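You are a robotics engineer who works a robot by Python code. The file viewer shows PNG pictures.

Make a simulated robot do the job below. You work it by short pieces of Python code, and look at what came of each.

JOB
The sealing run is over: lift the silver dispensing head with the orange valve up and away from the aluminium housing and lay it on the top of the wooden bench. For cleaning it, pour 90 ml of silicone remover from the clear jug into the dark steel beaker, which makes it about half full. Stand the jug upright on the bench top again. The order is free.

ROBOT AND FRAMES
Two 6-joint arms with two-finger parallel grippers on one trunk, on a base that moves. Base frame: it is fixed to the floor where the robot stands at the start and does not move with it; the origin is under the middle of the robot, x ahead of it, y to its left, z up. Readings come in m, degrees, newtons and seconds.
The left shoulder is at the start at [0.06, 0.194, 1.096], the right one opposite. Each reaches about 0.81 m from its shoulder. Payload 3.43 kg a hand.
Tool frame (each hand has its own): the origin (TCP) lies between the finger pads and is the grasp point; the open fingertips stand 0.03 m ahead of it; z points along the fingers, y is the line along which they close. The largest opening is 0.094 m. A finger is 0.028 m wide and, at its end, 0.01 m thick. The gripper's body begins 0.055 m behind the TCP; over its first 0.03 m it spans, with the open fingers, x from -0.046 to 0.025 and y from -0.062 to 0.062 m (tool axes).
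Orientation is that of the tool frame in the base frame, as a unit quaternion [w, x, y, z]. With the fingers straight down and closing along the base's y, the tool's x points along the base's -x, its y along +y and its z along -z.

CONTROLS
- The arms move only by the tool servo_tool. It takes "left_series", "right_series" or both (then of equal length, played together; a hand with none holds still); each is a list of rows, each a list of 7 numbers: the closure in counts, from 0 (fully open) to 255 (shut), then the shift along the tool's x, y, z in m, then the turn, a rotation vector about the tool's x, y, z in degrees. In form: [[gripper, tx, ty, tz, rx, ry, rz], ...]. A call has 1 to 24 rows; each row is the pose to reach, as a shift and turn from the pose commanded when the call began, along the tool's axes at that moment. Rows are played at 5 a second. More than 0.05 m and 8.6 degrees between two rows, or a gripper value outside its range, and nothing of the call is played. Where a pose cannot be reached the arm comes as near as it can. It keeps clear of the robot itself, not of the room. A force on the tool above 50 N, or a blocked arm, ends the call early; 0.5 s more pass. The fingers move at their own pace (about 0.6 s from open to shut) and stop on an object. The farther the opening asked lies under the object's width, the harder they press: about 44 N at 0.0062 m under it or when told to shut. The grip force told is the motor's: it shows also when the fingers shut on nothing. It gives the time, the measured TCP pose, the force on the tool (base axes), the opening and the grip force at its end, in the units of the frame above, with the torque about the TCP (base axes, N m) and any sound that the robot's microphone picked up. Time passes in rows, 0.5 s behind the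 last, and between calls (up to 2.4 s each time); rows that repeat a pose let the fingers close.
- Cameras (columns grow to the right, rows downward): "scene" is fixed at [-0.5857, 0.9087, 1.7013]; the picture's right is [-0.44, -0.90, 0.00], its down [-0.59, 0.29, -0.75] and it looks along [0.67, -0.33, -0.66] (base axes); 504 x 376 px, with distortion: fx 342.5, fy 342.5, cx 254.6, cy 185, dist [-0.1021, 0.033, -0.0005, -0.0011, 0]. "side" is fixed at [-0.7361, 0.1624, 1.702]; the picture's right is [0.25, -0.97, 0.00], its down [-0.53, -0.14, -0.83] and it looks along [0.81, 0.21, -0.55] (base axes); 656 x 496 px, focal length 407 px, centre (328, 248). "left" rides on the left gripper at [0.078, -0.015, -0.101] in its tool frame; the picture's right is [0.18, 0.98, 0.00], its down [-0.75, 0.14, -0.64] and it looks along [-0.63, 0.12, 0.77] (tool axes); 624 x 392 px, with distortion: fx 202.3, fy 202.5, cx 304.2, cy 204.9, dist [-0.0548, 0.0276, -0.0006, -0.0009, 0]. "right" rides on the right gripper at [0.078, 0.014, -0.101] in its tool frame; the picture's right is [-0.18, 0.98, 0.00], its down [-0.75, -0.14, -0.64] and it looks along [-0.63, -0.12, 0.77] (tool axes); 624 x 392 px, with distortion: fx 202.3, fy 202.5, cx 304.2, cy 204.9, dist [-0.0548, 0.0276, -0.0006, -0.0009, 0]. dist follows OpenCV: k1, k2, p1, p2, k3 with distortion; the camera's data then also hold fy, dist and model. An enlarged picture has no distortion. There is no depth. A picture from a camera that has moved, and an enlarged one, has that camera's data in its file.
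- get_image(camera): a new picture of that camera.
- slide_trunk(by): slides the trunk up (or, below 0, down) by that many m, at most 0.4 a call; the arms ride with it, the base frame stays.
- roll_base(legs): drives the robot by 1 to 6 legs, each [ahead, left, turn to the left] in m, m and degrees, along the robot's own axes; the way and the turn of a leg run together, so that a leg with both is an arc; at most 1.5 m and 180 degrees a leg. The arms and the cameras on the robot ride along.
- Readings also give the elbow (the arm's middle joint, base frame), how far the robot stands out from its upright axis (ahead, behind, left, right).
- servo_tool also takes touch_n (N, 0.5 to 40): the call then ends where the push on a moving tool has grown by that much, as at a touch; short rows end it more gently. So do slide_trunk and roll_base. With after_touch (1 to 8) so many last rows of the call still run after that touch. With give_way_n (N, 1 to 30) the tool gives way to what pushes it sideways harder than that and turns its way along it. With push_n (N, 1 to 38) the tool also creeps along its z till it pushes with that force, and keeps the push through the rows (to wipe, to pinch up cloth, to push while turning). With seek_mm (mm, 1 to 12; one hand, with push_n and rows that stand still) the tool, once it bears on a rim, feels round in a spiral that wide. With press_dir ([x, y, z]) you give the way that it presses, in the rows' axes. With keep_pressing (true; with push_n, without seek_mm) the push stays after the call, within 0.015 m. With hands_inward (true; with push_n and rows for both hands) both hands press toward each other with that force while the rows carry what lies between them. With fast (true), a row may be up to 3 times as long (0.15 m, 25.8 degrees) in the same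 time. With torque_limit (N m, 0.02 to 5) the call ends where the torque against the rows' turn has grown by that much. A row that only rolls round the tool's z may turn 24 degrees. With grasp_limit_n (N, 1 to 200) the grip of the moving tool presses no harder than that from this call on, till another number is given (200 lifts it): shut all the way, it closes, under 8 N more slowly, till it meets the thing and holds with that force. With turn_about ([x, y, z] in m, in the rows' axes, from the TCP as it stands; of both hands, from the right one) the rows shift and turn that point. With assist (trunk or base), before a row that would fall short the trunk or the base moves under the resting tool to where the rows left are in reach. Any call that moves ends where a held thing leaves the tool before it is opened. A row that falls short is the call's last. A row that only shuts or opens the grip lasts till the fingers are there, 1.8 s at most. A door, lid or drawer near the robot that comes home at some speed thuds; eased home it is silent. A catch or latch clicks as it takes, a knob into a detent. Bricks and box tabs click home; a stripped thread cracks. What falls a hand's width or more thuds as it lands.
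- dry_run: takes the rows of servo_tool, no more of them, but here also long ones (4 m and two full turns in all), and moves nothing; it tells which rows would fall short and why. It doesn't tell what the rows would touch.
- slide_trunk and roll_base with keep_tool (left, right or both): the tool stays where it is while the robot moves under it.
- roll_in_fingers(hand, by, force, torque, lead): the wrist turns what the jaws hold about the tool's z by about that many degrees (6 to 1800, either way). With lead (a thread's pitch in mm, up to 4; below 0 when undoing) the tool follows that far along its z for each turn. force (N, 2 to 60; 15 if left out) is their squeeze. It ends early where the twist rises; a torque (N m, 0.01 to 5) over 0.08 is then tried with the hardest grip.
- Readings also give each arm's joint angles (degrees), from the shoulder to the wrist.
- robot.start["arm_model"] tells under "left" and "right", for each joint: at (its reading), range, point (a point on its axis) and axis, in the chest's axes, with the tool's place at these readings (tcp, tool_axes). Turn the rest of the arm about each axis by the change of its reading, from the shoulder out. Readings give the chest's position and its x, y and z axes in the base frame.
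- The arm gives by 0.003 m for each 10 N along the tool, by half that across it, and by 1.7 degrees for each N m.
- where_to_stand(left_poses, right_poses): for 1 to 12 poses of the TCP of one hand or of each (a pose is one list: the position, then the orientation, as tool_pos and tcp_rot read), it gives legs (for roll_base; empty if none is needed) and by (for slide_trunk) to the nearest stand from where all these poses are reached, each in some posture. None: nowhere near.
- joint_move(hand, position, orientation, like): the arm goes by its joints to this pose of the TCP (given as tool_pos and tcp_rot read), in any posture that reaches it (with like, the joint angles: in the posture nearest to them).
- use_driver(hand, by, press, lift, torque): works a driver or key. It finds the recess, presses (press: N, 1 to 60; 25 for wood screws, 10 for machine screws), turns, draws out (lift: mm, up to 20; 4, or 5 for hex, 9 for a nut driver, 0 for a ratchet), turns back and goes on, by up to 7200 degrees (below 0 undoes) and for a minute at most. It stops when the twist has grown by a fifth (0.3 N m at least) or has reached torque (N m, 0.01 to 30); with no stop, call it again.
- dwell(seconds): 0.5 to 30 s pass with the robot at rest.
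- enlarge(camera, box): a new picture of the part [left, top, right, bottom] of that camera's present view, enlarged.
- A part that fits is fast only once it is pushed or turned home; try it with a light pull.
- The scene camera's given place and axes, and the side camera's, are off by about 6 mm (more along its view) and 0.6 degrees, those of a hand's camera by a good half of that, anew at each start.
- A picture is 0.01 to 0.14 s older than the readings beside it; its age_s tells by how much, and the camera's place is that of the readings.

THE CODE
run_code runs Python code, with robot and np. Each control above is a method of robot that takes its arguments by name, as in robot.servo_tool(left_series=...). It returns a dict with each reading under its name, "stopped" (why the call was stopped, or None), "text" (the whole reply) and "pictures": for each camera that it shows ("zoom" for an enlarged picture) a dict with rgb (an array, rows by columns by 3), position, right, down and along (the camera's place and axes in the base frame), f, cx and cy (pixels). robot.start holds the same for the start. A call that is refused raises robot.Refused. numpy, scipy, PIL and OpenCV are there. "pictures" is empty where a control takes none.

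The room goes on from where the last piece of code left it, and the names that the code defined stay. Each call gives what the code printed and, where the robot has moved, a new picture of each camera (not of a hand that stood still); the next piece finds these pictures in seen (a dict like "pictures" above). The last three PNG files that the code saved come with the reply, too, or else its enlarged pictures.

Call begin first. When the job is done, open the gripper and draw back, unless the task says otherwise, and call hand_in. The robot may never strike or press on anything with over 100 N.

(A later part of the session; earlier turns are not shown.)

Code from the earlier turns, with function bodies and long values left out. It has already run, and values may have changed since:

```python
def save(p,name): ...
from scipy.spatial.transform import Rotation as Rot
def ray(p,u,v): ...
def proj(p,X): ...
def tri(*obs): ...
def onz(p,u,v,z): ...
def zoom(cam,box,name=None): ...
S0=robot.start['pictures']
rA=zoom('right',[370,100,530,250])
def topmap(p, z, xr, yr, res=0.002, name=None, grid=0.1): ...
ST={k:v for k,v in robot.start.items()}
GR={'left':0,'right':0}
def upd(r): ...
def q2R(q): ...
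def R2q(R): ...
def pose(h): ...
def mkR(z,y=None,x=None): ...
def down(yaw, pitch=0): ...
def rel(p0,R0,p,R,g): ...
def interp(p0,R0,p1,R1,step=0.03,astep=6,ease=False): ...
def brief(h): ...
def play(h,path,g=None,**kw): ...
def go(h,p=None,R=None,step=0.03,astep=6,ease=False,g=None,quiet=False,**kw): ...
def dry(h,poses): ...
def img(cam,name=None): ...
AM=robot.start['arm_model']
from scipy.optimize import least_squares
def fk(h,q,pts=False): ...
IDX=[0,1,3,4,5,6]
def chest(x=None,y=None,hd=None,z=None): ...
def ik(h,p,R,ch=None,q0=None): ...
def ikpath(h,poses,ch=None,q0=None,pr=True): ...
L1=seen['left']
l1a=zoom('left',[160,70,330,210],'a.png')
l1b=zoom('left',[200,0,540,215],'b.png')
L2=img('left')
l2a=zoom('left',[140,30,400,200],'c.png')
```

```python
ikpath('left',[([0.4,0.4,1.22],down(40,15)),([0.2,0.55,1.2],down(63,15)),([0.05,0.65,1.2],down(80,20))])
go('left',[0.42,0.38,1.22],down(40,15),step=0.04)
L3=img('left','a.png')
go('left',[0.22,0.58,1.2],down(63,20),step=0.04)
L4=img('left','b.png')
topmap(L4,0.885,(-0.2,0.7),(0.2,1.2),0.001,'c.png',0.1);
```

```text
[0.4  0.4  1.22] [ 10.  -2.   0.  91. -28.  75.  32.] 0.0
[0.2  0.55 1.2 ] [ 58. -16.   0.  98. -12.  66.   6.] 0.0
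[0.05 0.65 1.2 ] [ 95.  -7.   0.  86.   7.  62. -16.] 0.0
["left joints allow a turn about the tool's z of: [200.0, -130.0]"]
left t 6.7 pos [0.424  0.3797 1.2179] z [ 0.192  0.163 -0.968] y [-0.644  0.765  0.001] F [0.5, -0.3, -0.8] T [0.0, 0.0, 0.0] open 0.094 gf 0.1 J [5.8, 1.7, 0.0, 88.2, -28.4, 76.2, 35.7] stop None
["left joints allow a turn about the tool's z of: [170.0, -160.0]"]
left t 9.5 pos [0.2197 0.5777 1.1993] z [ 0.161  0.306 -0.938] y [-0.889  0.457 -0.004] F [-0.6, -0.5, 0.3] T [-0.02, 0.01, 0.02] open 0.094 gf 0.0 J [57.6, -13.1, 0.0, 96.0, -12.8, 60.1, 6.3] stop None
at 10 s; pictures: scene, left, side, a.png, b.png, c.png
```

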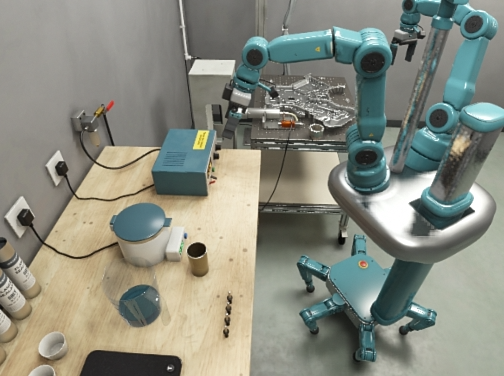

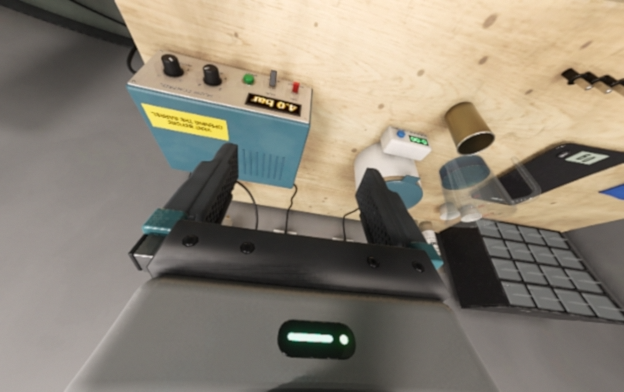

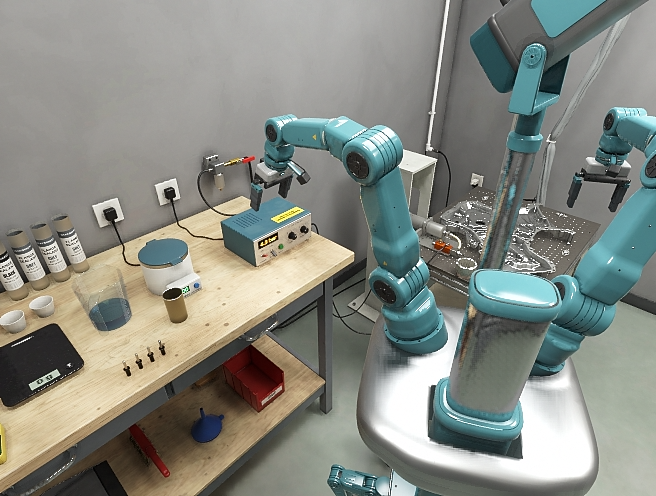

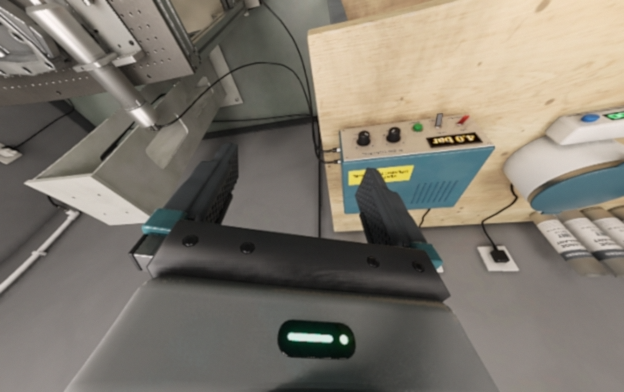

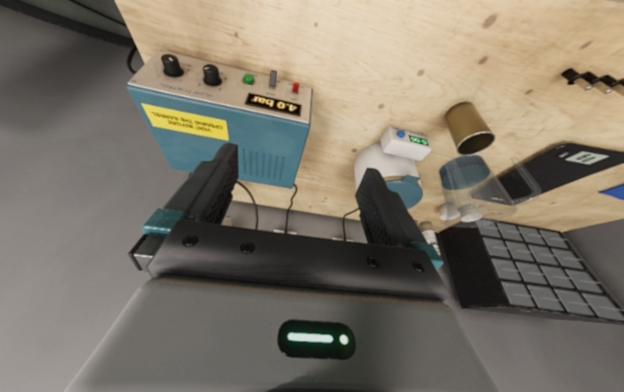

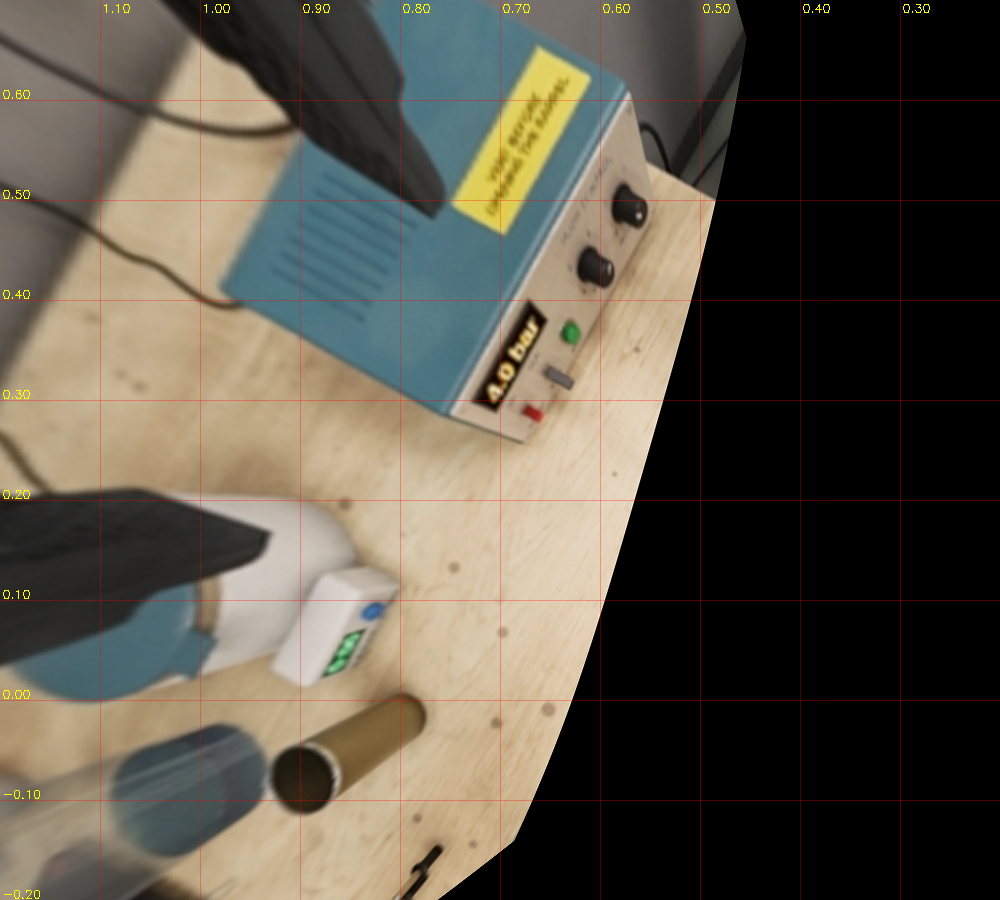

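```python
ikpath('left',[([0.05,0.7,1.17],down(85,25)),([-0.12,0.72,1.15],down(80,30))])
go('left',[0.05,0.72,1.17],down(90,25),step=0.04)
L5=img('left')
l5a=zoom('left',[220,0,480,200],'a.png')
go('left',[-0.12,0.74,1.15],down(85,30),step=0.04)
L6=img('left')
l6a=zoom('left',[170,0,430,200],'b.png')
```

```text
[0.05 0.7  1.17] [ 93.  -1.   0.  84.   6.  52. -10.] 0.0
[-0.12  0.72  1.15] [122.  12.   0.  73.  34.  57. -52.] 0.0
["left joints allow a turn about the tool's z of: [170.0, -170.0]"]
left t 11.4 pos [0.0519 0.7182 1.1707] z [-0.     0.417 -0.909] y [-1.    -0.001 -0.   ] F [0.5, 0.3, -0.1] T [0.0, 0.0, 0.0] open 0.094 gf 0.1 J [91.4, 3.2, 0.0, 77.5, 1.0, 54.8, -1.5] stop None
["left joints allow a turn about the tool's z of: [130.0, -210.0]"]
left t 12.9 pos [-0.1221  0.7395  1.1493] z [ 0.044  0.501 -0.864] y [-0.996  0.088  0.   ] F [-0.6, -0.4, -0.1] T [0.02, -0.01, 0.02] open 0.094 gf 0.0 J [119.5, 14.1, 0.0, 68.9, 30.3, 55.7, -42.8] stop None
at 13 s; pictures: scene, left, side, a.png, b.png
```

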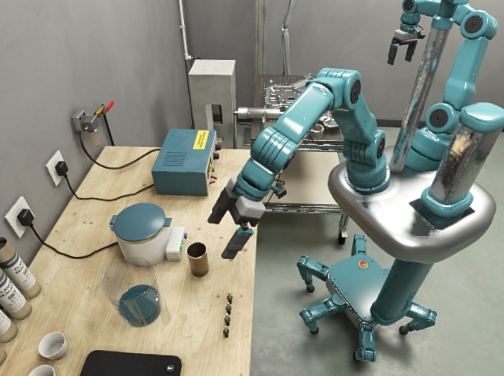

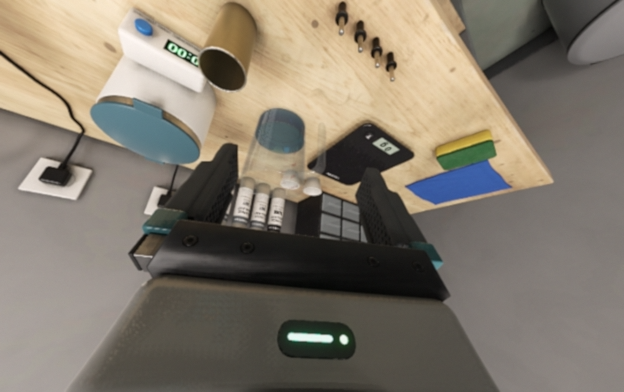

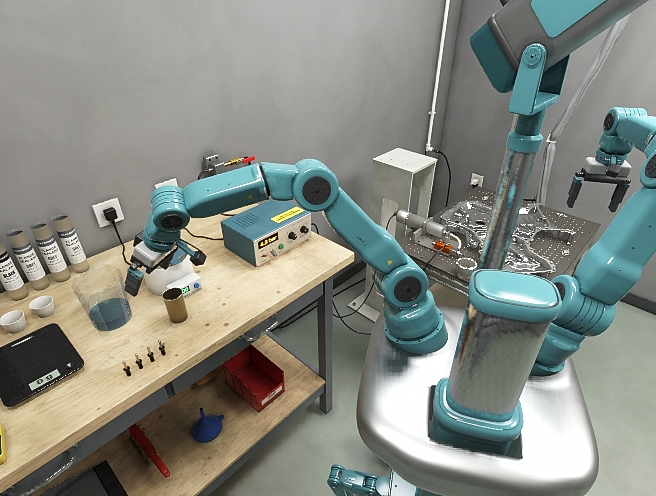

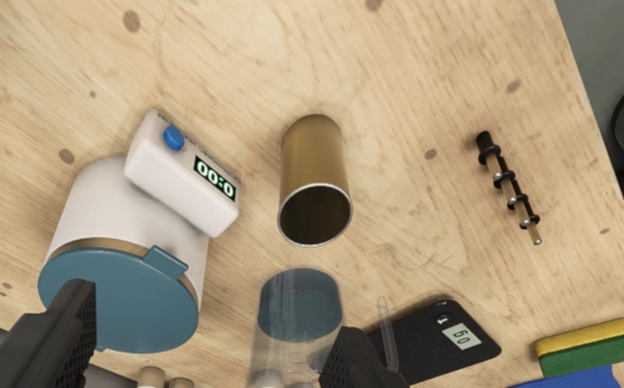

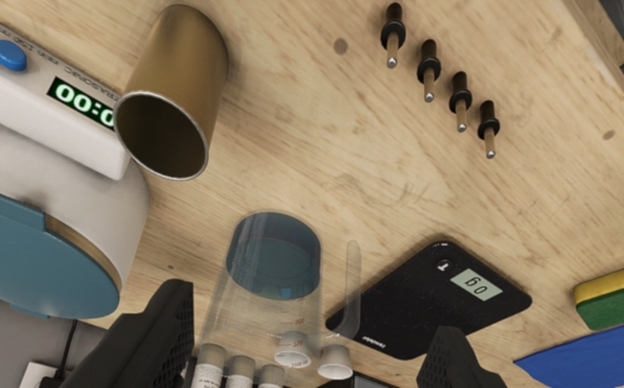

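```python
go('left',[0.1,0.62,1.22],down(70,15),step=0.04,quiet=True)
go('left',[0.42,0.38,1.22],down(40,10),step=0.04)
TH=-27.0
Uv=np.array([np.cos(np.radians(TH)),np.sin(np.radians(TH)),0]);Vv=np.array([-Uv[1],Uv[0],0]);Zv=np.array([0,0,1.])
def UV(p): p=np.array(p);return np.array([p@Uv,p@Vv,p[2]])
def XY(u,v,z): return u*Uv+v*Vv+z*Zv
for px in [(310,288),(313,330),(357,356),(404,330)]: print('foot',onz(S0['scene'],*px,0.02))
print('knots')
k1=tri((l5a,431,154),(l6a,340,46));print(k1)
k2=tri((L4,490,20),(l5a,375,2));print(k2)
k3=tri((L4,416,24),(l5a,131,21));print(k3)
k4=tri((L4,375,114),(l5a,66,156));print(k4)
print('corner',tri((L3,308,32),(L2,502,53),(S0['left'],317,146)))
for nm,p,px in [('bench corner',L3,(308,32)),('front edge',L3,(480,3)),('front edge',L6,(553,182)),('front edge',L6,(440,14)),('back corner',L3,(333,231)),('ctrl fr',L3,(340,130)),('ctrl fl',L3,(470,113)),('ctrl fl',L4,(313,88))]:
    print(nm,UV(onz(p,*px,0.89)))
print('knob',UV(tri((L3,363,136),(L4,169,61))[0]),UV(tri((L3,394,132),(L4,211,71))[0]))
print('red sw',UV(tri((L3,467,116),(L4,297,84))[0]))
print('column top',[UV(tri((L3,*a),(S0['side'],*b))[0]) for a,b in [((25,182),(414,172))]])
zoom('scene',[280,220,460,376],'a.png');zoom('scene',[170,50,290,160],'b.png')
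```

```text
["left joints allow a turn about the tool's z of: [150.0, -180.0]"]
["left joints allow a turn about the tool's z of: [200.0, -140.0]"]
left t 17.5 pos [0.4161 0.3834 1.2233] z [ 0.136  0.104 -0.985] y [-0.638  0.77  -0.007] F [-0.6, -0.3, 0.4] T [0.02, -0.05, -0.02] open 0.094 gf 0.0 J [7.4, 3.4, 0.0, 83.5, -25.0, 81.9, 32.0] stop None
foot [0.207  0.1736 0.02  ]
foot [-0.008   0.2929  0.02  ]
foot [-0.2187  0.1747  0.02  ]
foot [-0.227  -0.1247  0.02  ]
knots
(array([-0.1134,  0.7755,  0.8984]), [0.0007, 0.0007])
(array([-0.0732,  0.7317,  0.7407]), [0.0167, 0.0167])
(array([0.1078, 0.6414, 0.9958]), [0.0553, 0.0553])
(array([0.1526, 0.7452, 0.9718]), [0.0384, 0.0384])
corner (array([0.432 , 0.3715, 0.8674]), [0.0038, 0.0019, 0.0039])
bench corner [0.2107 0.5222 0.89  ]
front edge [-0.0326  0.5447  0.89  ]
front edge [-1.1967  0.5769  0.89  ]
front edge [-0.5737  0.5517  0.89  ]
back corner [0.2416 1.1799 0.89  ]
ctrl fr [0.1758 0.7098 0.89  ]
ctrl fl [-0.0911  0.7176  0.89  ]
ctrl fl [-0.0801  0.7166  0.89  ]
knob [0.1343 0.6812 0.9616] [0.0773 0.6838 0.96  ]
red sw [-0.0501  0.6829  0.9477]
column top [array([0.6001, 0.544 , 1.1017])]
at 18 s; pictures: scene, left, side, a.png, b.png
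```

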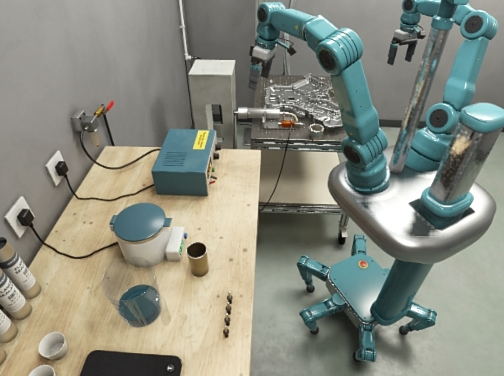

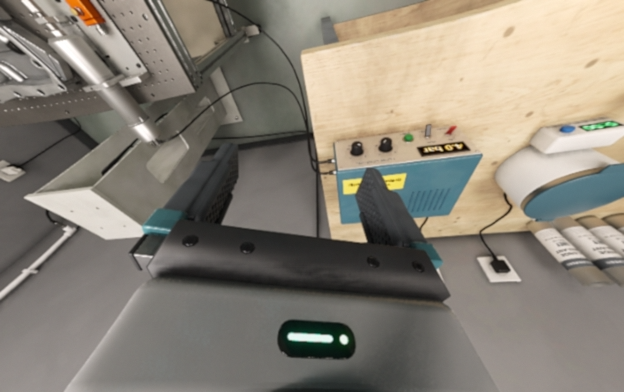

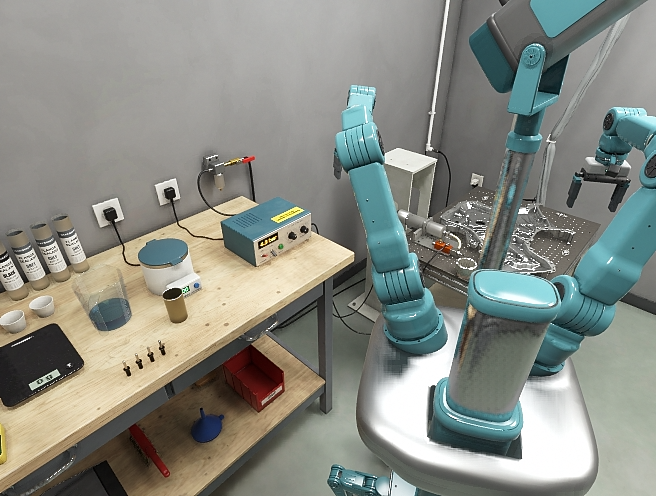

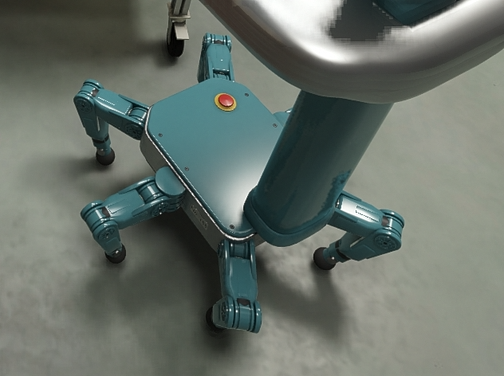

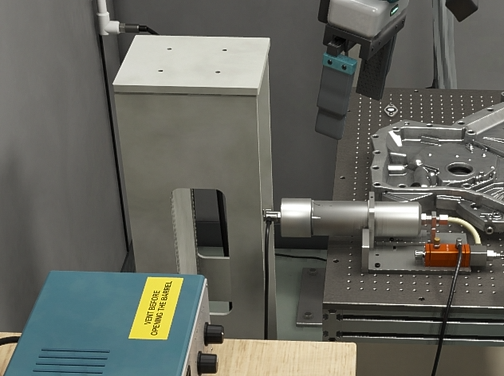

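```python
sc=zoom('scene',[170,50,290,160]); sd=zoom('side',[360,135,480,225],'a.png')
L7=img('left')
TH=-28.0
Uv=np.array([np.cos(np.radians(TH)),np.sin(np.radians(TH)),0]);Vv=np.array([-Uv[1],Uv[0],0])
for a,b in [((114,85),(373,160)),((262,90),(414,172)),((270,37),(437,160))]:
    X,e=tri((sc,*a),(S0['side'],*b));print(UV(X),e)
X,e=tri((sc,262,90),(L7,25,196));print(UV(X),e)
X,e=tri((sc,114,85),(L7,91,187));print(UV(X),e)
for nm,X in [('rear fit',[0.8854,0.2691,0.8259]),('flange',[0.8542,0.1154,0.8419]),('plate c1',[0.6892,0.0327,0.7629]),('plate c2',[0.7605,0.1748,0.7645]),('table corner',[0.7174,0.27,0.7579]),('plug1',[0.4955,0.5588,0.9377])]:
    print(nm,UV(X))
save(sc,'b.png')
```

```text
[0.8605 0.9488 0.9308] [0.0102, 0.0102]
[0.8532 0.7051 0.9337] [0.0147, 0.0147]
[1.071  0.7081 0.9327] [0.0112, 0.0112]
[1.1175 0.7223 0.86  ] [0.053, 0.053]
[1.9765 1.166  0.3742] [0.0744, 0.0744]
rear fit [0.6554 0.6533 0.8259]
flange [0.7    0.5029 0.8419]
plate c1 [0.5932 0.3524 0.7629]
plate c2 [0.5894 0.5114 0.7645]
table corner [0.5067 0.5752 0.7579]
plug1 [0.1752 0.726  0.9377]
at 18 s; pictures: a.png, b.png
```

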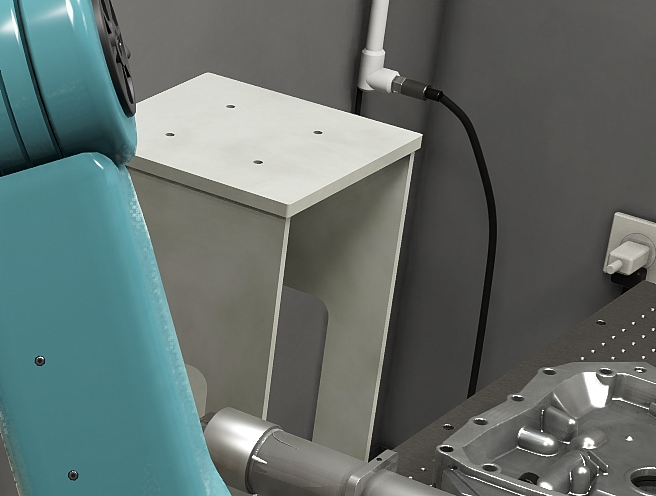

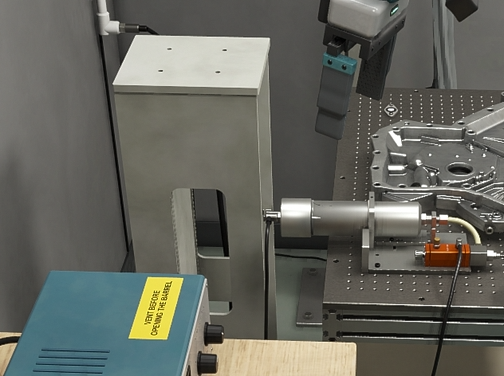

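```python
for P in [(0.8605,0.9488,0.9308),(0.8532,0.7051,0.9337),(1.071,0.7081,0.9327)]:
    print(proj(L7,XY(*P)),proj(L3,XY(*P)))
print(UV(tri((sc,262,90),(L7,91,187),(sd,289,205))[0]),UV(tri((sc,270,37),(L7,25,196),(sd,422,134))[0]))
# grasp: closing along U (tool y = +-U). yaw is heading of -tool x
for (bu,bv,hd) in [(0.12,0.12,-28),(0.12,0.14,-20),(0.15,0.14,-28),(0.15,0.14,-40)]:
    b=XY(bu,bv,0);ch=chest(b[0],b[1],hd,1.096)
    print('stance',bu,bv,hd)
    for yaw in (62,-118):
        ikpath('left',[(XY(0.672,0.46,0.95),down(yaw)),(XY(0.672,0.46,0.81),down(yaw)),(XY(0.3,0.46,1.05),down(yaw+45)),(XY(0.0,0.65,0.95),down(yaw+90))],ch,q0=[30,20,0,80,0,70,60 if yaw>0 else -120])
```

```text
[[154.8772 233.7855]] [[157.113  220.1019]]
[[ 91.4897 188.9052]] [[ 90.7041 175.5305]]
[[ 31.6276 197.7238]] [[ 30.6442 183.4158]]
[0.8427 0.7019 0.9368] [1.0717 0.7045 0.935 ]
stance 0.12 0.12 -28
[0.809 0.091 0.95 ] [ 13.  43.   0.  76. -23.  59.  88.] 0.0
[0.809 0.091 0.81 ] [ 18.  58.   0.  75. -28.  44.  91.] 0.0
[0.481 0.265 1.05 ] [ 34. -28.   0. 146. -21.  53. 112.] 0.0
[0.305 0.574 0.95 ] [121.  11.   0. 114.  17.  38.  47.] 0.0
[0.809 0.091 0.95 ] [ 13.  43.   0.  76. -23.  59. -92.] 0.0
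[0.809 0.091 0.81 ] [ 18.  58.   0.  75. -28.  44. -89.] 0.0
[0.481 0.265 1.05 ] [ 34. -28.   0. 146. -21.  53. -68.] 0.0
[0.305 0.574 0.95 ] [ 121.   11.    0.  114.   17.   38. -133.] 0.0
stance 0.12 0.14 -20
[0.809 0.091 0.95 ] [  2.  50.   0.  68. -23.  62.  90.] 0.0
[0.809 0.091 0.81 ] [  8.  65.   0.  67. -27.  48.  93.] 0.0
[0.481 0.265 1.05 ] [ 13. -22.   0. 145. -24.  55. 128.] 0.0
[0.305 0.574 0.95 ] [111.   5.   0. 123.  13.  34.  52.] 0.0
[0.809 0.091 0.95 ] [  2.  50.   0.  68. -23.  62. -90.] 0.0
[0.809 0.091 0.81 ] [  8.  65.   0.  67. -27.  48. -87.] 0.0
[0.481 0.265 1.05 ] [ 13. -22.   0. 145. -24.  55. -52.] 0.0
[0.305 0.574 0.95 ] [ 111.    5.    0.  123.   13.   34. -128.] 0.0
stance 0.15 0.14 -28
[0.809 0.091 0.95 ] [ 12.  38.   0.  88. -25.  53.  93.] 0.0
[0.809 0.091 0.81 ] [ 17.  54.   0.  87. -32.  38.  98.] 0.0
[0.481 0.265 1.05 ] [ 36. -34.   0. 147. -18.  58. 107.] 1.51
[0.305 0.574 0.95 ] [127.  12.   0. 115.  19.  39.  39.] 0.0
[0.809 0.091 0.95 ] [ 12.  37.   0.  88. -25.  53. -87.] 0.0
[0.809 0.091 0.81 ] [ 18.  54.   0.  87. -32.  38. -82.] 0.0
[0.481 0.265 1.05 ] [ 36. -34.   0. 147. -18.  58. -73.] 1.52
[0.305 0.574 0.95 ] [ 127.   12.    0.  115.   19.   39. -141.] 0.0
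stance 0.15 0.14 -40
[0.809 0.091 0.95 ] [ 27.  28.   0.  97. -24.  48.  90.] 0.0
[0.809 0.091 0.81 ] [ 32.  45.   0.  96. -33.  32.  97.] 0.0
[0.481 0.265 1.05 ] [ 77. -39.   0. 147.  -5.  56.  72.] 1.71
[0.305 0.574 0.95 ] [129.  18.   0. 108.  -2.  38.  66.] 6.61
[0.809 0.091 0.95 ] [ 27.  28.   0.  97. -24.  48. -90.] 0.0
[0.809 0.091 0.81 ] [ 32.  45.   0.  96. -33.  32. -83.] 0.0
[0.481 0.265 1.05 ] [  77.  -39.    0.  147.   -5.   56. -108.] 1.71
[0.305 0.574 0.95 ] [ 129.   18.    0.  108.   -2.   38. -114.] 6.62
at 18 s; pictures: none, as the robot has not moved
```

```python
l7a=zoom('left',[130,0,370,190],'a.png')
def dens(pl,n=200):
    pl=np.array(pl,float);s=np.r_[0,np.cumsum(np.linalg.norm(np.diff(pl,axis=0),axis=1))];t=np.linspace(0,s[-1],n)
    return np.stack([np.interp(t,s,pl[:,0]),np.interp(t,s,pl[:,1])],1)
h1=[(172,338),(190,310),(198,270),(207,232),(222,195),(245,163),(275,140),(310,128),(345,135),(385,158),(420,185),(455,215),(480,230),(505,227),(530,214)]
h2=dens([(155,128),(175,120),(200,97),(225,75),(250,63),(275,63),(295,75),(305,100),(312,130),(318,155),(330,162)])
P=[]
for i,a in enumerate(h1):
    lo=max(0,int(200*(i/14-0.25)));hi=min(200,int(200*(i/14+0.25)))
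    X,e=min((tri((l1b,*a),(L3,*b)) for b in h2[lo:hi]),key=lambda t:t[1][0]);P.append(X);print(UV(X),e)
print(np.linalg.norm(np.diff(P,axis=0),axis=1).sum())
```

```text
[0.6888 0.6764 0.791 ] [0.0001, 0.0001]
[0.6352 0.6784 0.7519] [0.0, 0.0]
[0.6377 0.6956 0.6036] [0.0001, 0.0001]
[0.624  0.7084 0.449 ] [0.0004, 0.0004]
[0.5893 0.7311 0.2768] [0.0005, 0.0005]
[0.5361 0.7828 0.0866] [0.0003, 0.0003]
[0.398  0.7273 0.3231] [0.0017, 0.0017]
[0.2851 0.5783 0.818 ] [0.0003, 0.0003]
[0.253  0.5015 1.0606] [0.0002, 0.0002]
[0.2493 0.7193 0.736 ] [0.0003, 0.0003]
[0.2372 0.7383 0.8114] [0.0003, 0.0003]
[0.2281 0.7664 0.8642] [0.0006, 0.0006]
[0.2137 0.8703 0.8034] [0.0001, 0.0001]
[0.197  0.8273 0.8657] [0.0001, 0.0001]
[0.2031 0.6437 1.0468] [0.0001, 0.0001]
2.8043330885164495
at 18 s; pictures: a.png
```

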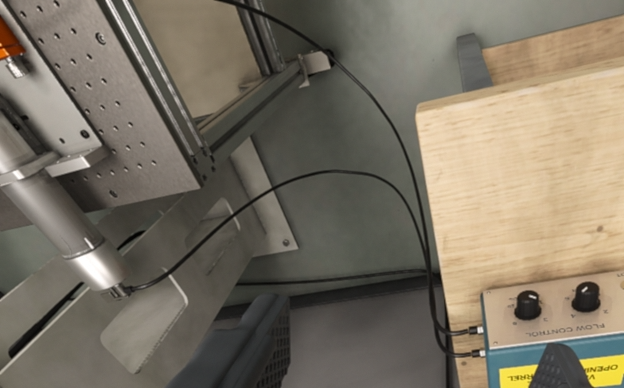

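```python
def roll(legs,**kw):
    r=upd(robot.roll_base(legs=legs,**kw))
    print(r['stopped'],ST['robot x, y, heading'],'UV',UV(ST['chest position']),ST['stands out'],ST['trunk travel left (down, up)'])
    return r
r=roll([[0,0,-26],[0.125,0.125,0]])
print(r['text'])
```

```text
None [0.1648, 0.0546, -26.2] UV [0.1214 0.1281 1.0962] [0.47, 0.304, 0.44, 0.359] [-0.525, 0.065]
time_s: 23.5
left_tool_pos: [0.71, 0.2175, 1.2225]
left_tcp_rot: [0.087, -0.118, 0.989, 0.009]
left_ft_force: [-0.5, -0.7, -0.7]
left_ft_torque: [0.01, 0.01, -0.01]
left_opening: 0.094
left_gripper_force: 0.0
left_joint angles: [7.5, 3.4, 0.0, 83.4, -24.9, 81.8, 31.9]
left_elbow: [0.4026, 0.2868, 1.3855]
right_tool_pos: [0.4128, -0.3793, 1.1973]
right_tcp_rot: [0.0, 0.225, 0.974, 0.0]
right_ft_force: [-0.7, -0.4, -0.5]
right_ft_torque: [0.0, 0.02, -0.02]
right_opening: 0.094
right_gripper_force: 0.1
right_joint angles: [-3.5, 6.1, 0.0, 89.7, -20.1, 85.7, 5.2]
right_elbow: [0.1491, -0.2656, 1.3921]
trunk travel left (down, up): [-0.525, 0.065]
robot x, y, heading: [0.1648, 0.0546, -26.2]
stands out: [0.47, 0.304, 0.44, 0.359]
chest position: [0.1673, 0.0561, 1.0962]
chest axes: [[0.8989, -0.4382, -0.0011], [0.4382, 0.8989, -0.0001], [0.0011, -0.0004, 1.0]]
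at 23 s; pictures: scene, right, left, side
```

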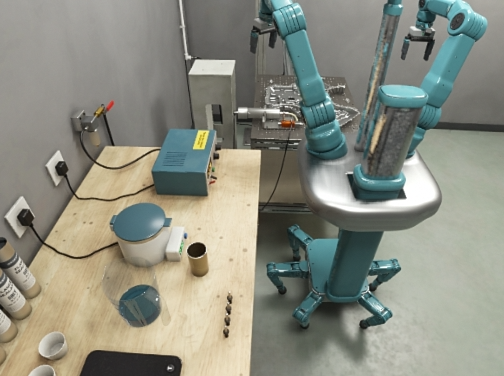

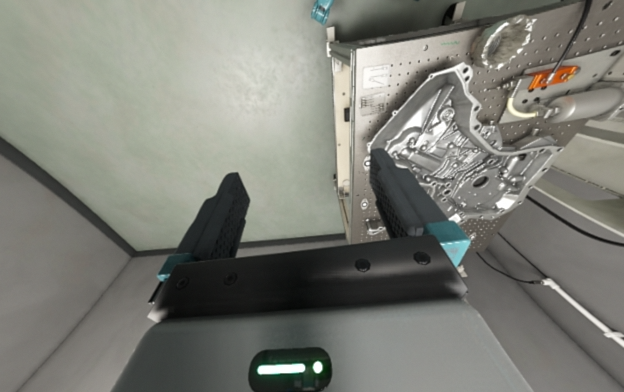

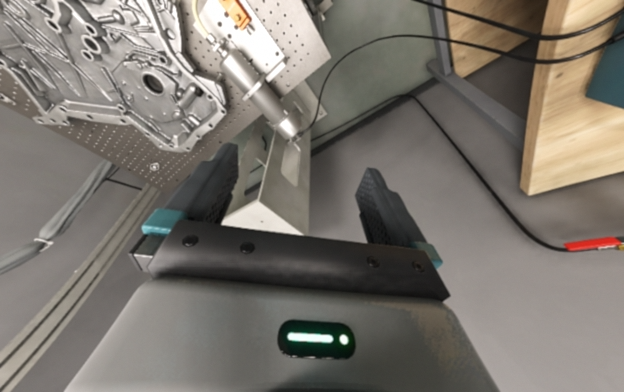

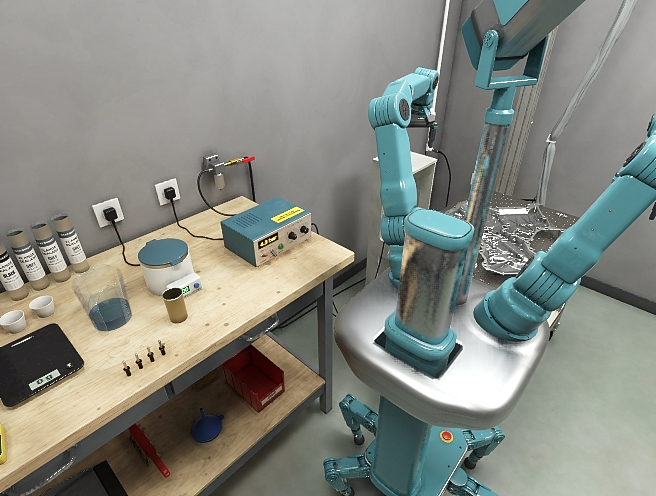

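```python
go('left',XY(0.64,0.47,1.05),down(40),step=0.03)
M1=img('left','a.png')
go('left',XY(0.672,0.45,0.95),down(62),step=0.025)
M2=img('left')
m2a=zoom('left',[140,0,480,230],'b.png')
```

```text
["left joints allow a turn about the tool's z of: [230.0, -100.0]"]
left t 25.5 pos [0.7833 0.1149 1.0512] z [-0.002 -0.007 -1.   ] y [-0.645  0.765 -0.004] F [1.0, -0.2, 0.2] T [0.02, 0.02, -0.04] open 0.094 gf 0.0 J [8.1, 31.6, 0.0, 77.4, -20.9, 69.3, 65.0] stop None
["left joints allow a turn about the tool's z of: [260.0, -80.0]"]
left t 27.4 pos [0.8052 0.0816 0.9486] z [-0.     0.004 -1.   ] y [-0.882  0.472  0.002] F [0.1, 0.7, 0.4] T [0.0, -0.04, -0.02] open 0.094 gf 0.1 J [9.1, 44.5, 0.0, 75.5, -23.5, 58.9, 90.8] stop None
at 27 s; pictures: scene, left, side, a.png, b.png
```

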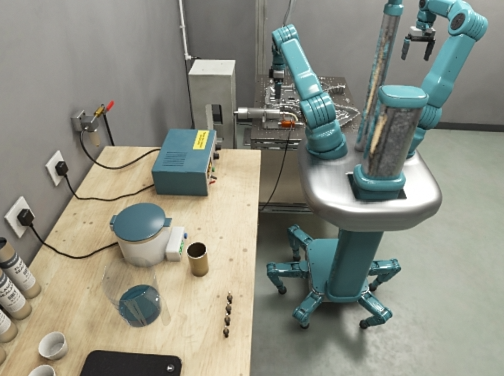

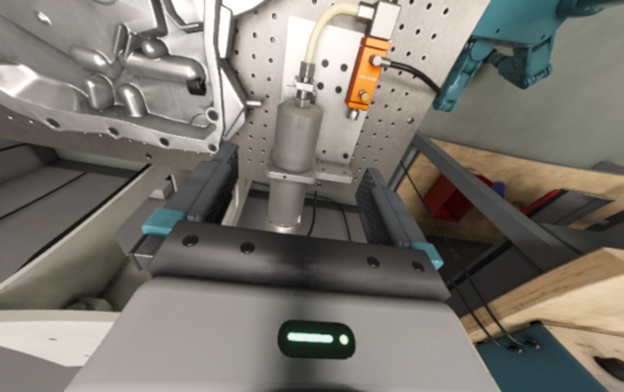

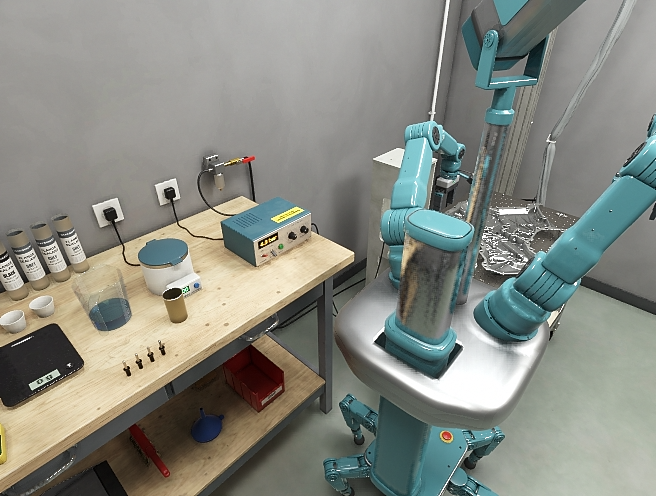

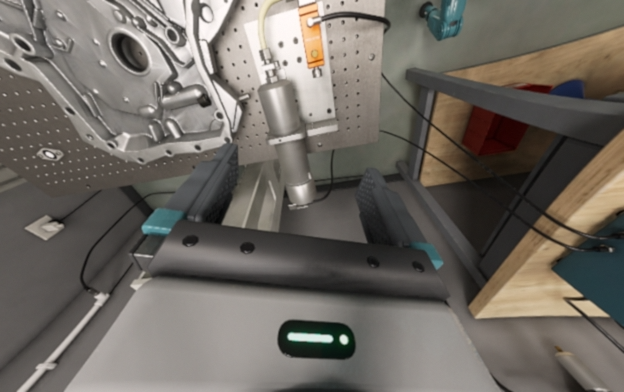

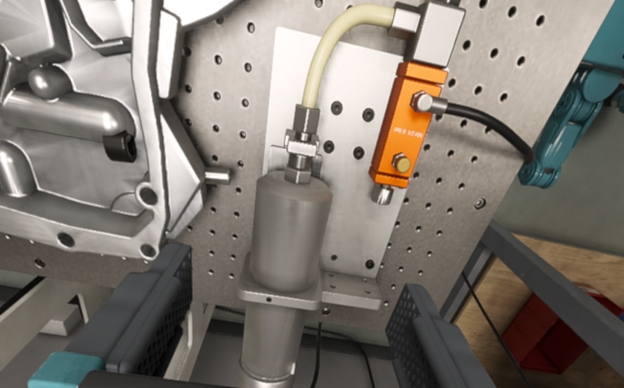

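```python
def uvmap(p,z,ur,vr,res=0.0005,name=None,grid=0.02):
    Rm=np.stack([Uv,Vv,Zv])
    q=dict(p)
    for k in('position','right','down','along'): q[k]=Rm@np.array(p[k])
    return topmap(q,z,ur,vr,res,name,grid)
a=proj(l2a,[0.902,0.134,0.785])[0];b=proj(l1a,[0.894,0.11,0.785])[0]
X,e=tri((m2a,268,299),(l2a,*a),(l1a,*b));print('flange hole',UV(X),e)
X,e=tri((m2a,369,265),(l2a,339,195),(l1a,358,188));print('plate bolt',UV(X),e)
X,e=tri((m2a,480,204),(l2a,363,96),(l1a,339,86));print('table bolt',UV(X),e)
X,e=tri((m2a,402,166),(l2a,267,154),(l1a,262,169));print('knob',UV(X),e)
X,e=tri((m2a,480,204),(M1,369,64));print('table bolt',UV(X),e)
X,e=tri((m2a,369,265),(M1,330,111));print('plate bolt',UV(X),e)
uvmap(m2a,0.812,(0.55,0.80),(0.3,0.68),0.0004,'a.png');
uvmap(M1,0.812,(0.55,0.80),(0.3,0.68),0.0004,'b.png');
uvmap(m2a,0.765,(0.55,0.80),(0.3,0.68),0.0004,'c.png');
```

```text
flange hole [0.6848 0.5056 0.8399] [0.0008, 0.0014, 0.0019]
plate bolt [0.5988 0.4959 0.77  ] [0.0021, 0.0017, 0.0037]
table bolt [0.521  0.4308 0.7582] [0.0021, 0.0011, 0.0032]
knob [0.6114 0.4072 0.8095] [0.0025, 0.0016, 0.0039]
table bolt [0.5244 0.4359 0.7621] [0.0039, 0.0039]
plate bolt [0.5969 0.4999 0.7637] [0.0012, 0.0012]
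at 27 s; pictures: a.png, b.png, c.png
```

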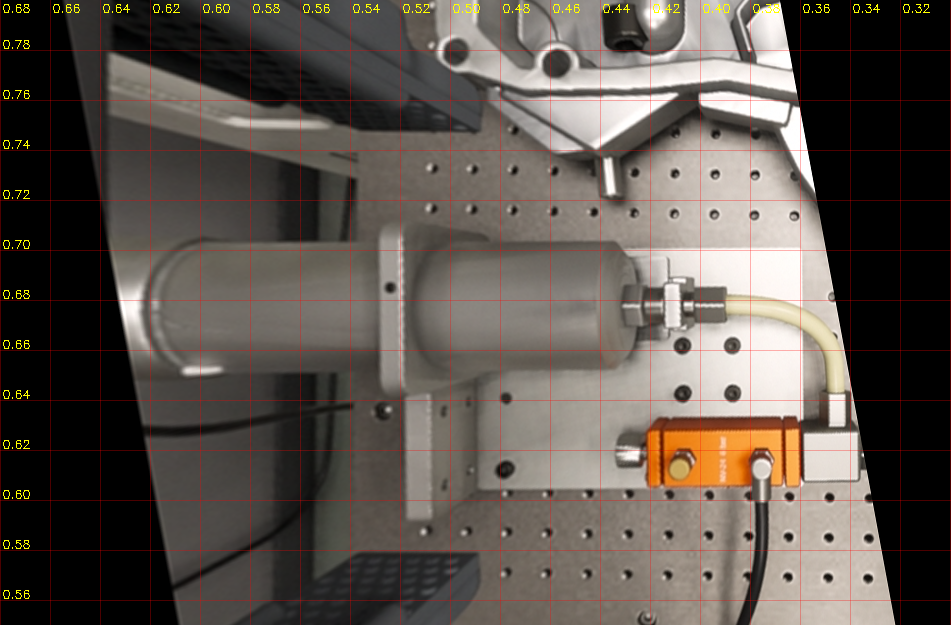

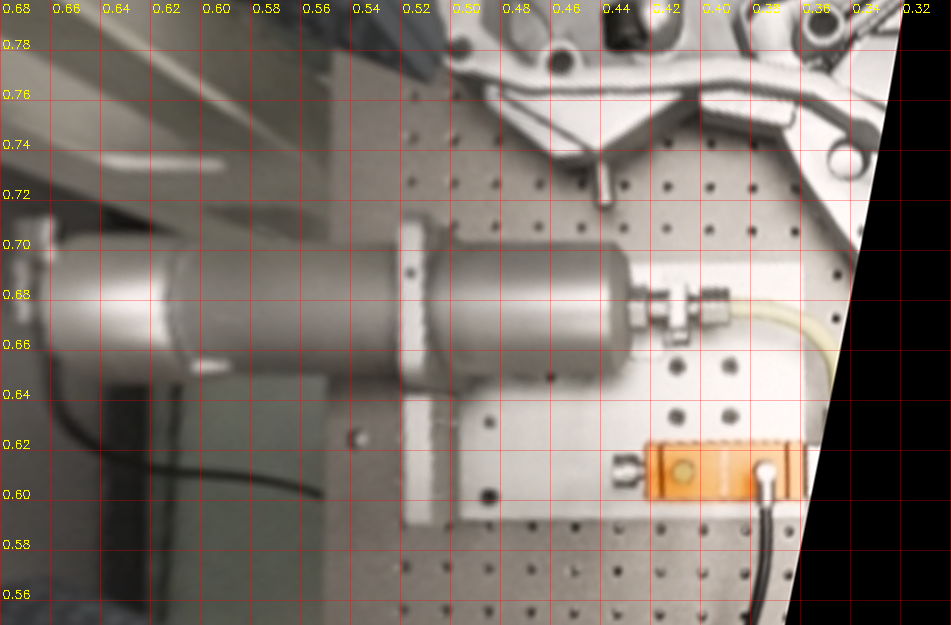

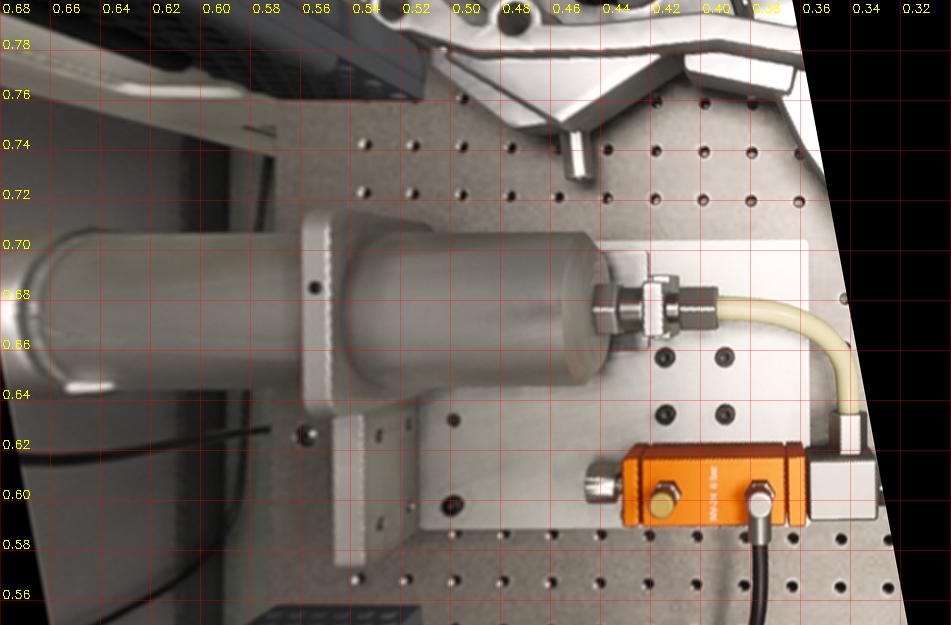

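```python
go('left',XY(0.678,0.478,0.90),down(62),step=0.02,g=55)
r=upd(robot.dwell(seconds=2)); F0=np.array(ST['left_ft_force']);T0=np.array(ST['left_ft_torque']);print(F0,T0)
go('left',XY(0.678,0.478,0.812),down(62),step=0.01,touch_n=6)
print(UV(pose('left')[0]))
zoom('scene',[228,70,328,150],'a.png');
```

```text
["left joints allow a turn about the tool's z of: [260.0, -80.0]"]
left t 28.5 pos [0.8224 0.103  0.9027] z [-0.     0.004 -1.   ] y [-0.882  0.472  0.002] F [0.9, -0.1, 0.1] T [0.01, 0.02, -0.02] open 0.0741 gf 0.1 J [13.6, 50.5, 0.0, 71.6, -24.1, 55.5, 87.5] stop None
[ 0.2  0.2 -0.3] [-0.03  0.01  0.01]
["left joints allow a turn about the tool's z of: [260.0, -80.0]"]
left t 34.5 pos [0.8234 0.1041 0.8118] z [-0.004 -0.005 -1.   ] y [-0.886  0.463  0.001] F [0.6, 0.1, -0.6] T [0.0, 0.01, 0.0] open 0.0741 gf 0.1 J [17.0, 60.9, 0.0, 68.8, -26.0, 47.5, 88.7] stop None
[0.6781 0.4785 0.8118]
at 35 s; pictures: scene, left, side, a.png
```

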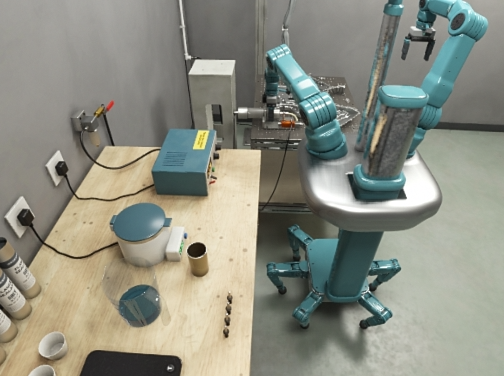

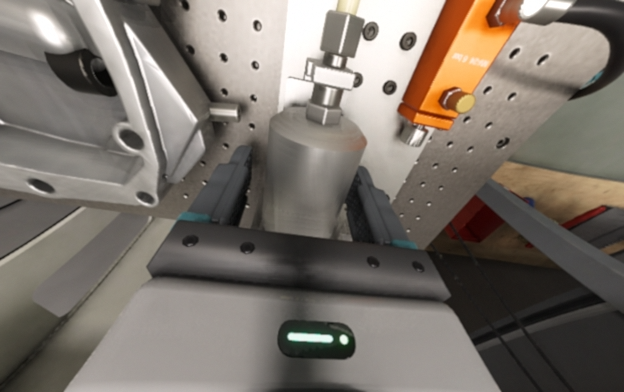

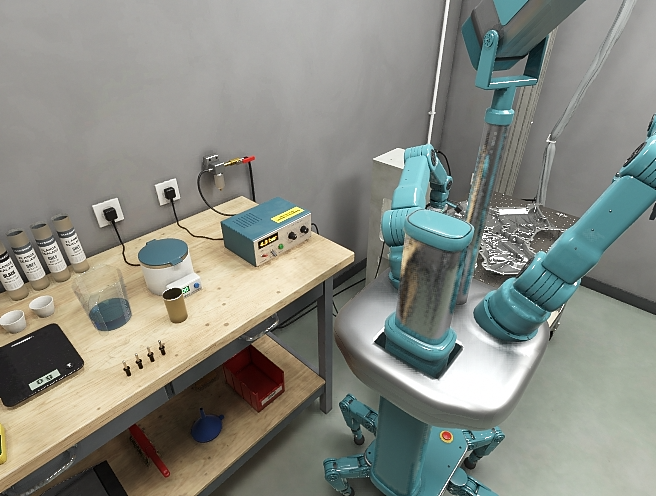

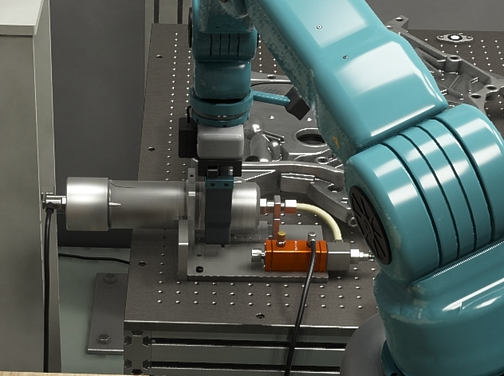

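```python
def grip(h,g,n=3,**kw):
    GR[h]=g
    r=upd(robot.servo_tool(**{h+'_series':[[g,0,0,0,0,0,0]]*n},**kw));brief(h);return r
grip('left',255,4)
GZ=pose('left')[0].copy()
go('left',GZ+[0,0,0.02],step=0.004)
r=upd(robot.dwell(seconds=2)); F=np.array(ST['left_ft_force'])-F0;T=np.array(ST['left_ft_torque'])-T0;print(UV(F),UV(T))
print('com offset U,V',-UV(T)[1]/F[2],UV(T)[0]/F[2])
zoom('scene',[228,70,328,150],'a.png');
```

```text
left t 35.7 pos [0.8216 0.1035 0.8108] z [-0.001 -0.005 -1.   ] y [-0.886  0.463 -0.001] F [-2.8, 1.2, 0.3] T [-0.08, -0.1, -0.01] open 0.0563 gf 44.2 J [17.0, 60.6, 0.0, 69.4, -26.1, 47.0, 88.8] stop None
["left joints allow a turn about the tool's z of: [260.0, -80.0]"]
left t 37.4 pos [0.8257 0.103  0.8301] z [ 0.012 -0.004 -1.   ] y [-0.884  0.468 -0.013] F [0.2, 0.1, -12.3] T [-0.07, -0.31, 0.0] open 0.0535 gf 42.5 J [16.3, 57.9, 0.0, 71.0, -26.2, 47.5, 89.0] stop None
[  0.2481   0.8115 -15.    ] [ 0.1389 -0.3678 -0.05  ]
com offset U,V -0.024521542623618404 -0.009263101989570071
at 39 s; pictures: scene, left, side, a.png
```

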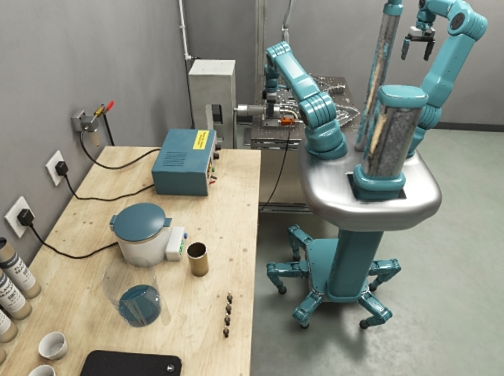

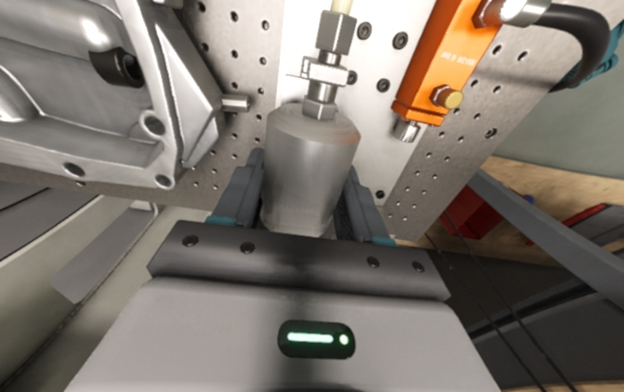

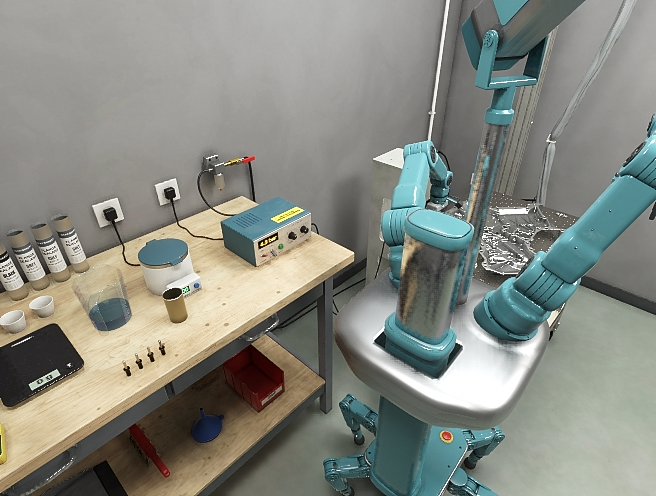

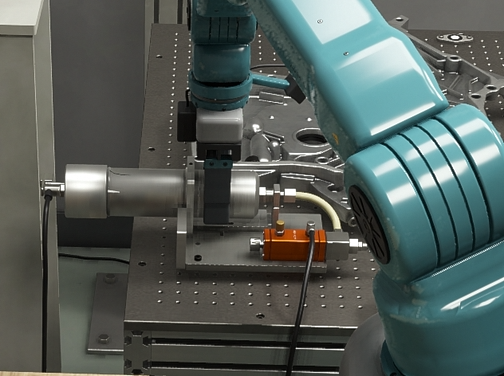

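```python
go('left',XY(0.672,0.478,0.92),down(62),step=0.015,ease=True)
go('left',XY(0.62,0.478,1.03),down(62),step=0.02,ease=True)
zoom('scene',[170,20,350,220],'a.png');zoom('side',[250,130,480,400],'b.png');
```

```text
["left joints allow a turn about the tool's z of: [260.0, -80.0]"]
left t 42.6 pos [0.8154 0.1066 0.921 ] z [-0.002 -0.004 -1.   ] y [-0.883  0.469  0.   ] F [0.6, 1.2, -14.8] T [-0.09, -0.36, -0.04] open 0.0535 gf 41.9 J [13.1, 46.8, 0.0, 74.8, -23.5, 56.2, 87.8] stop None
["left joints allow a turn about the tool's z of: [260.0, -80.0]"]
left t 44.8 pos [0.7719 0.1302 1.0301] z [ 0.003  0.007 -1.   ] y [-0.884  0.467  0.   ] F [0.2, 0.9, -15.4] T [-0.05, -0.32, 0.0] open 0.0535 gf 41.9 J [10.1, 29.4, 0.0, 84.5, -22.5, 64.1, 87.6] stop None
at 45 s; pictures: scene, left, side, a.png, b.png
```

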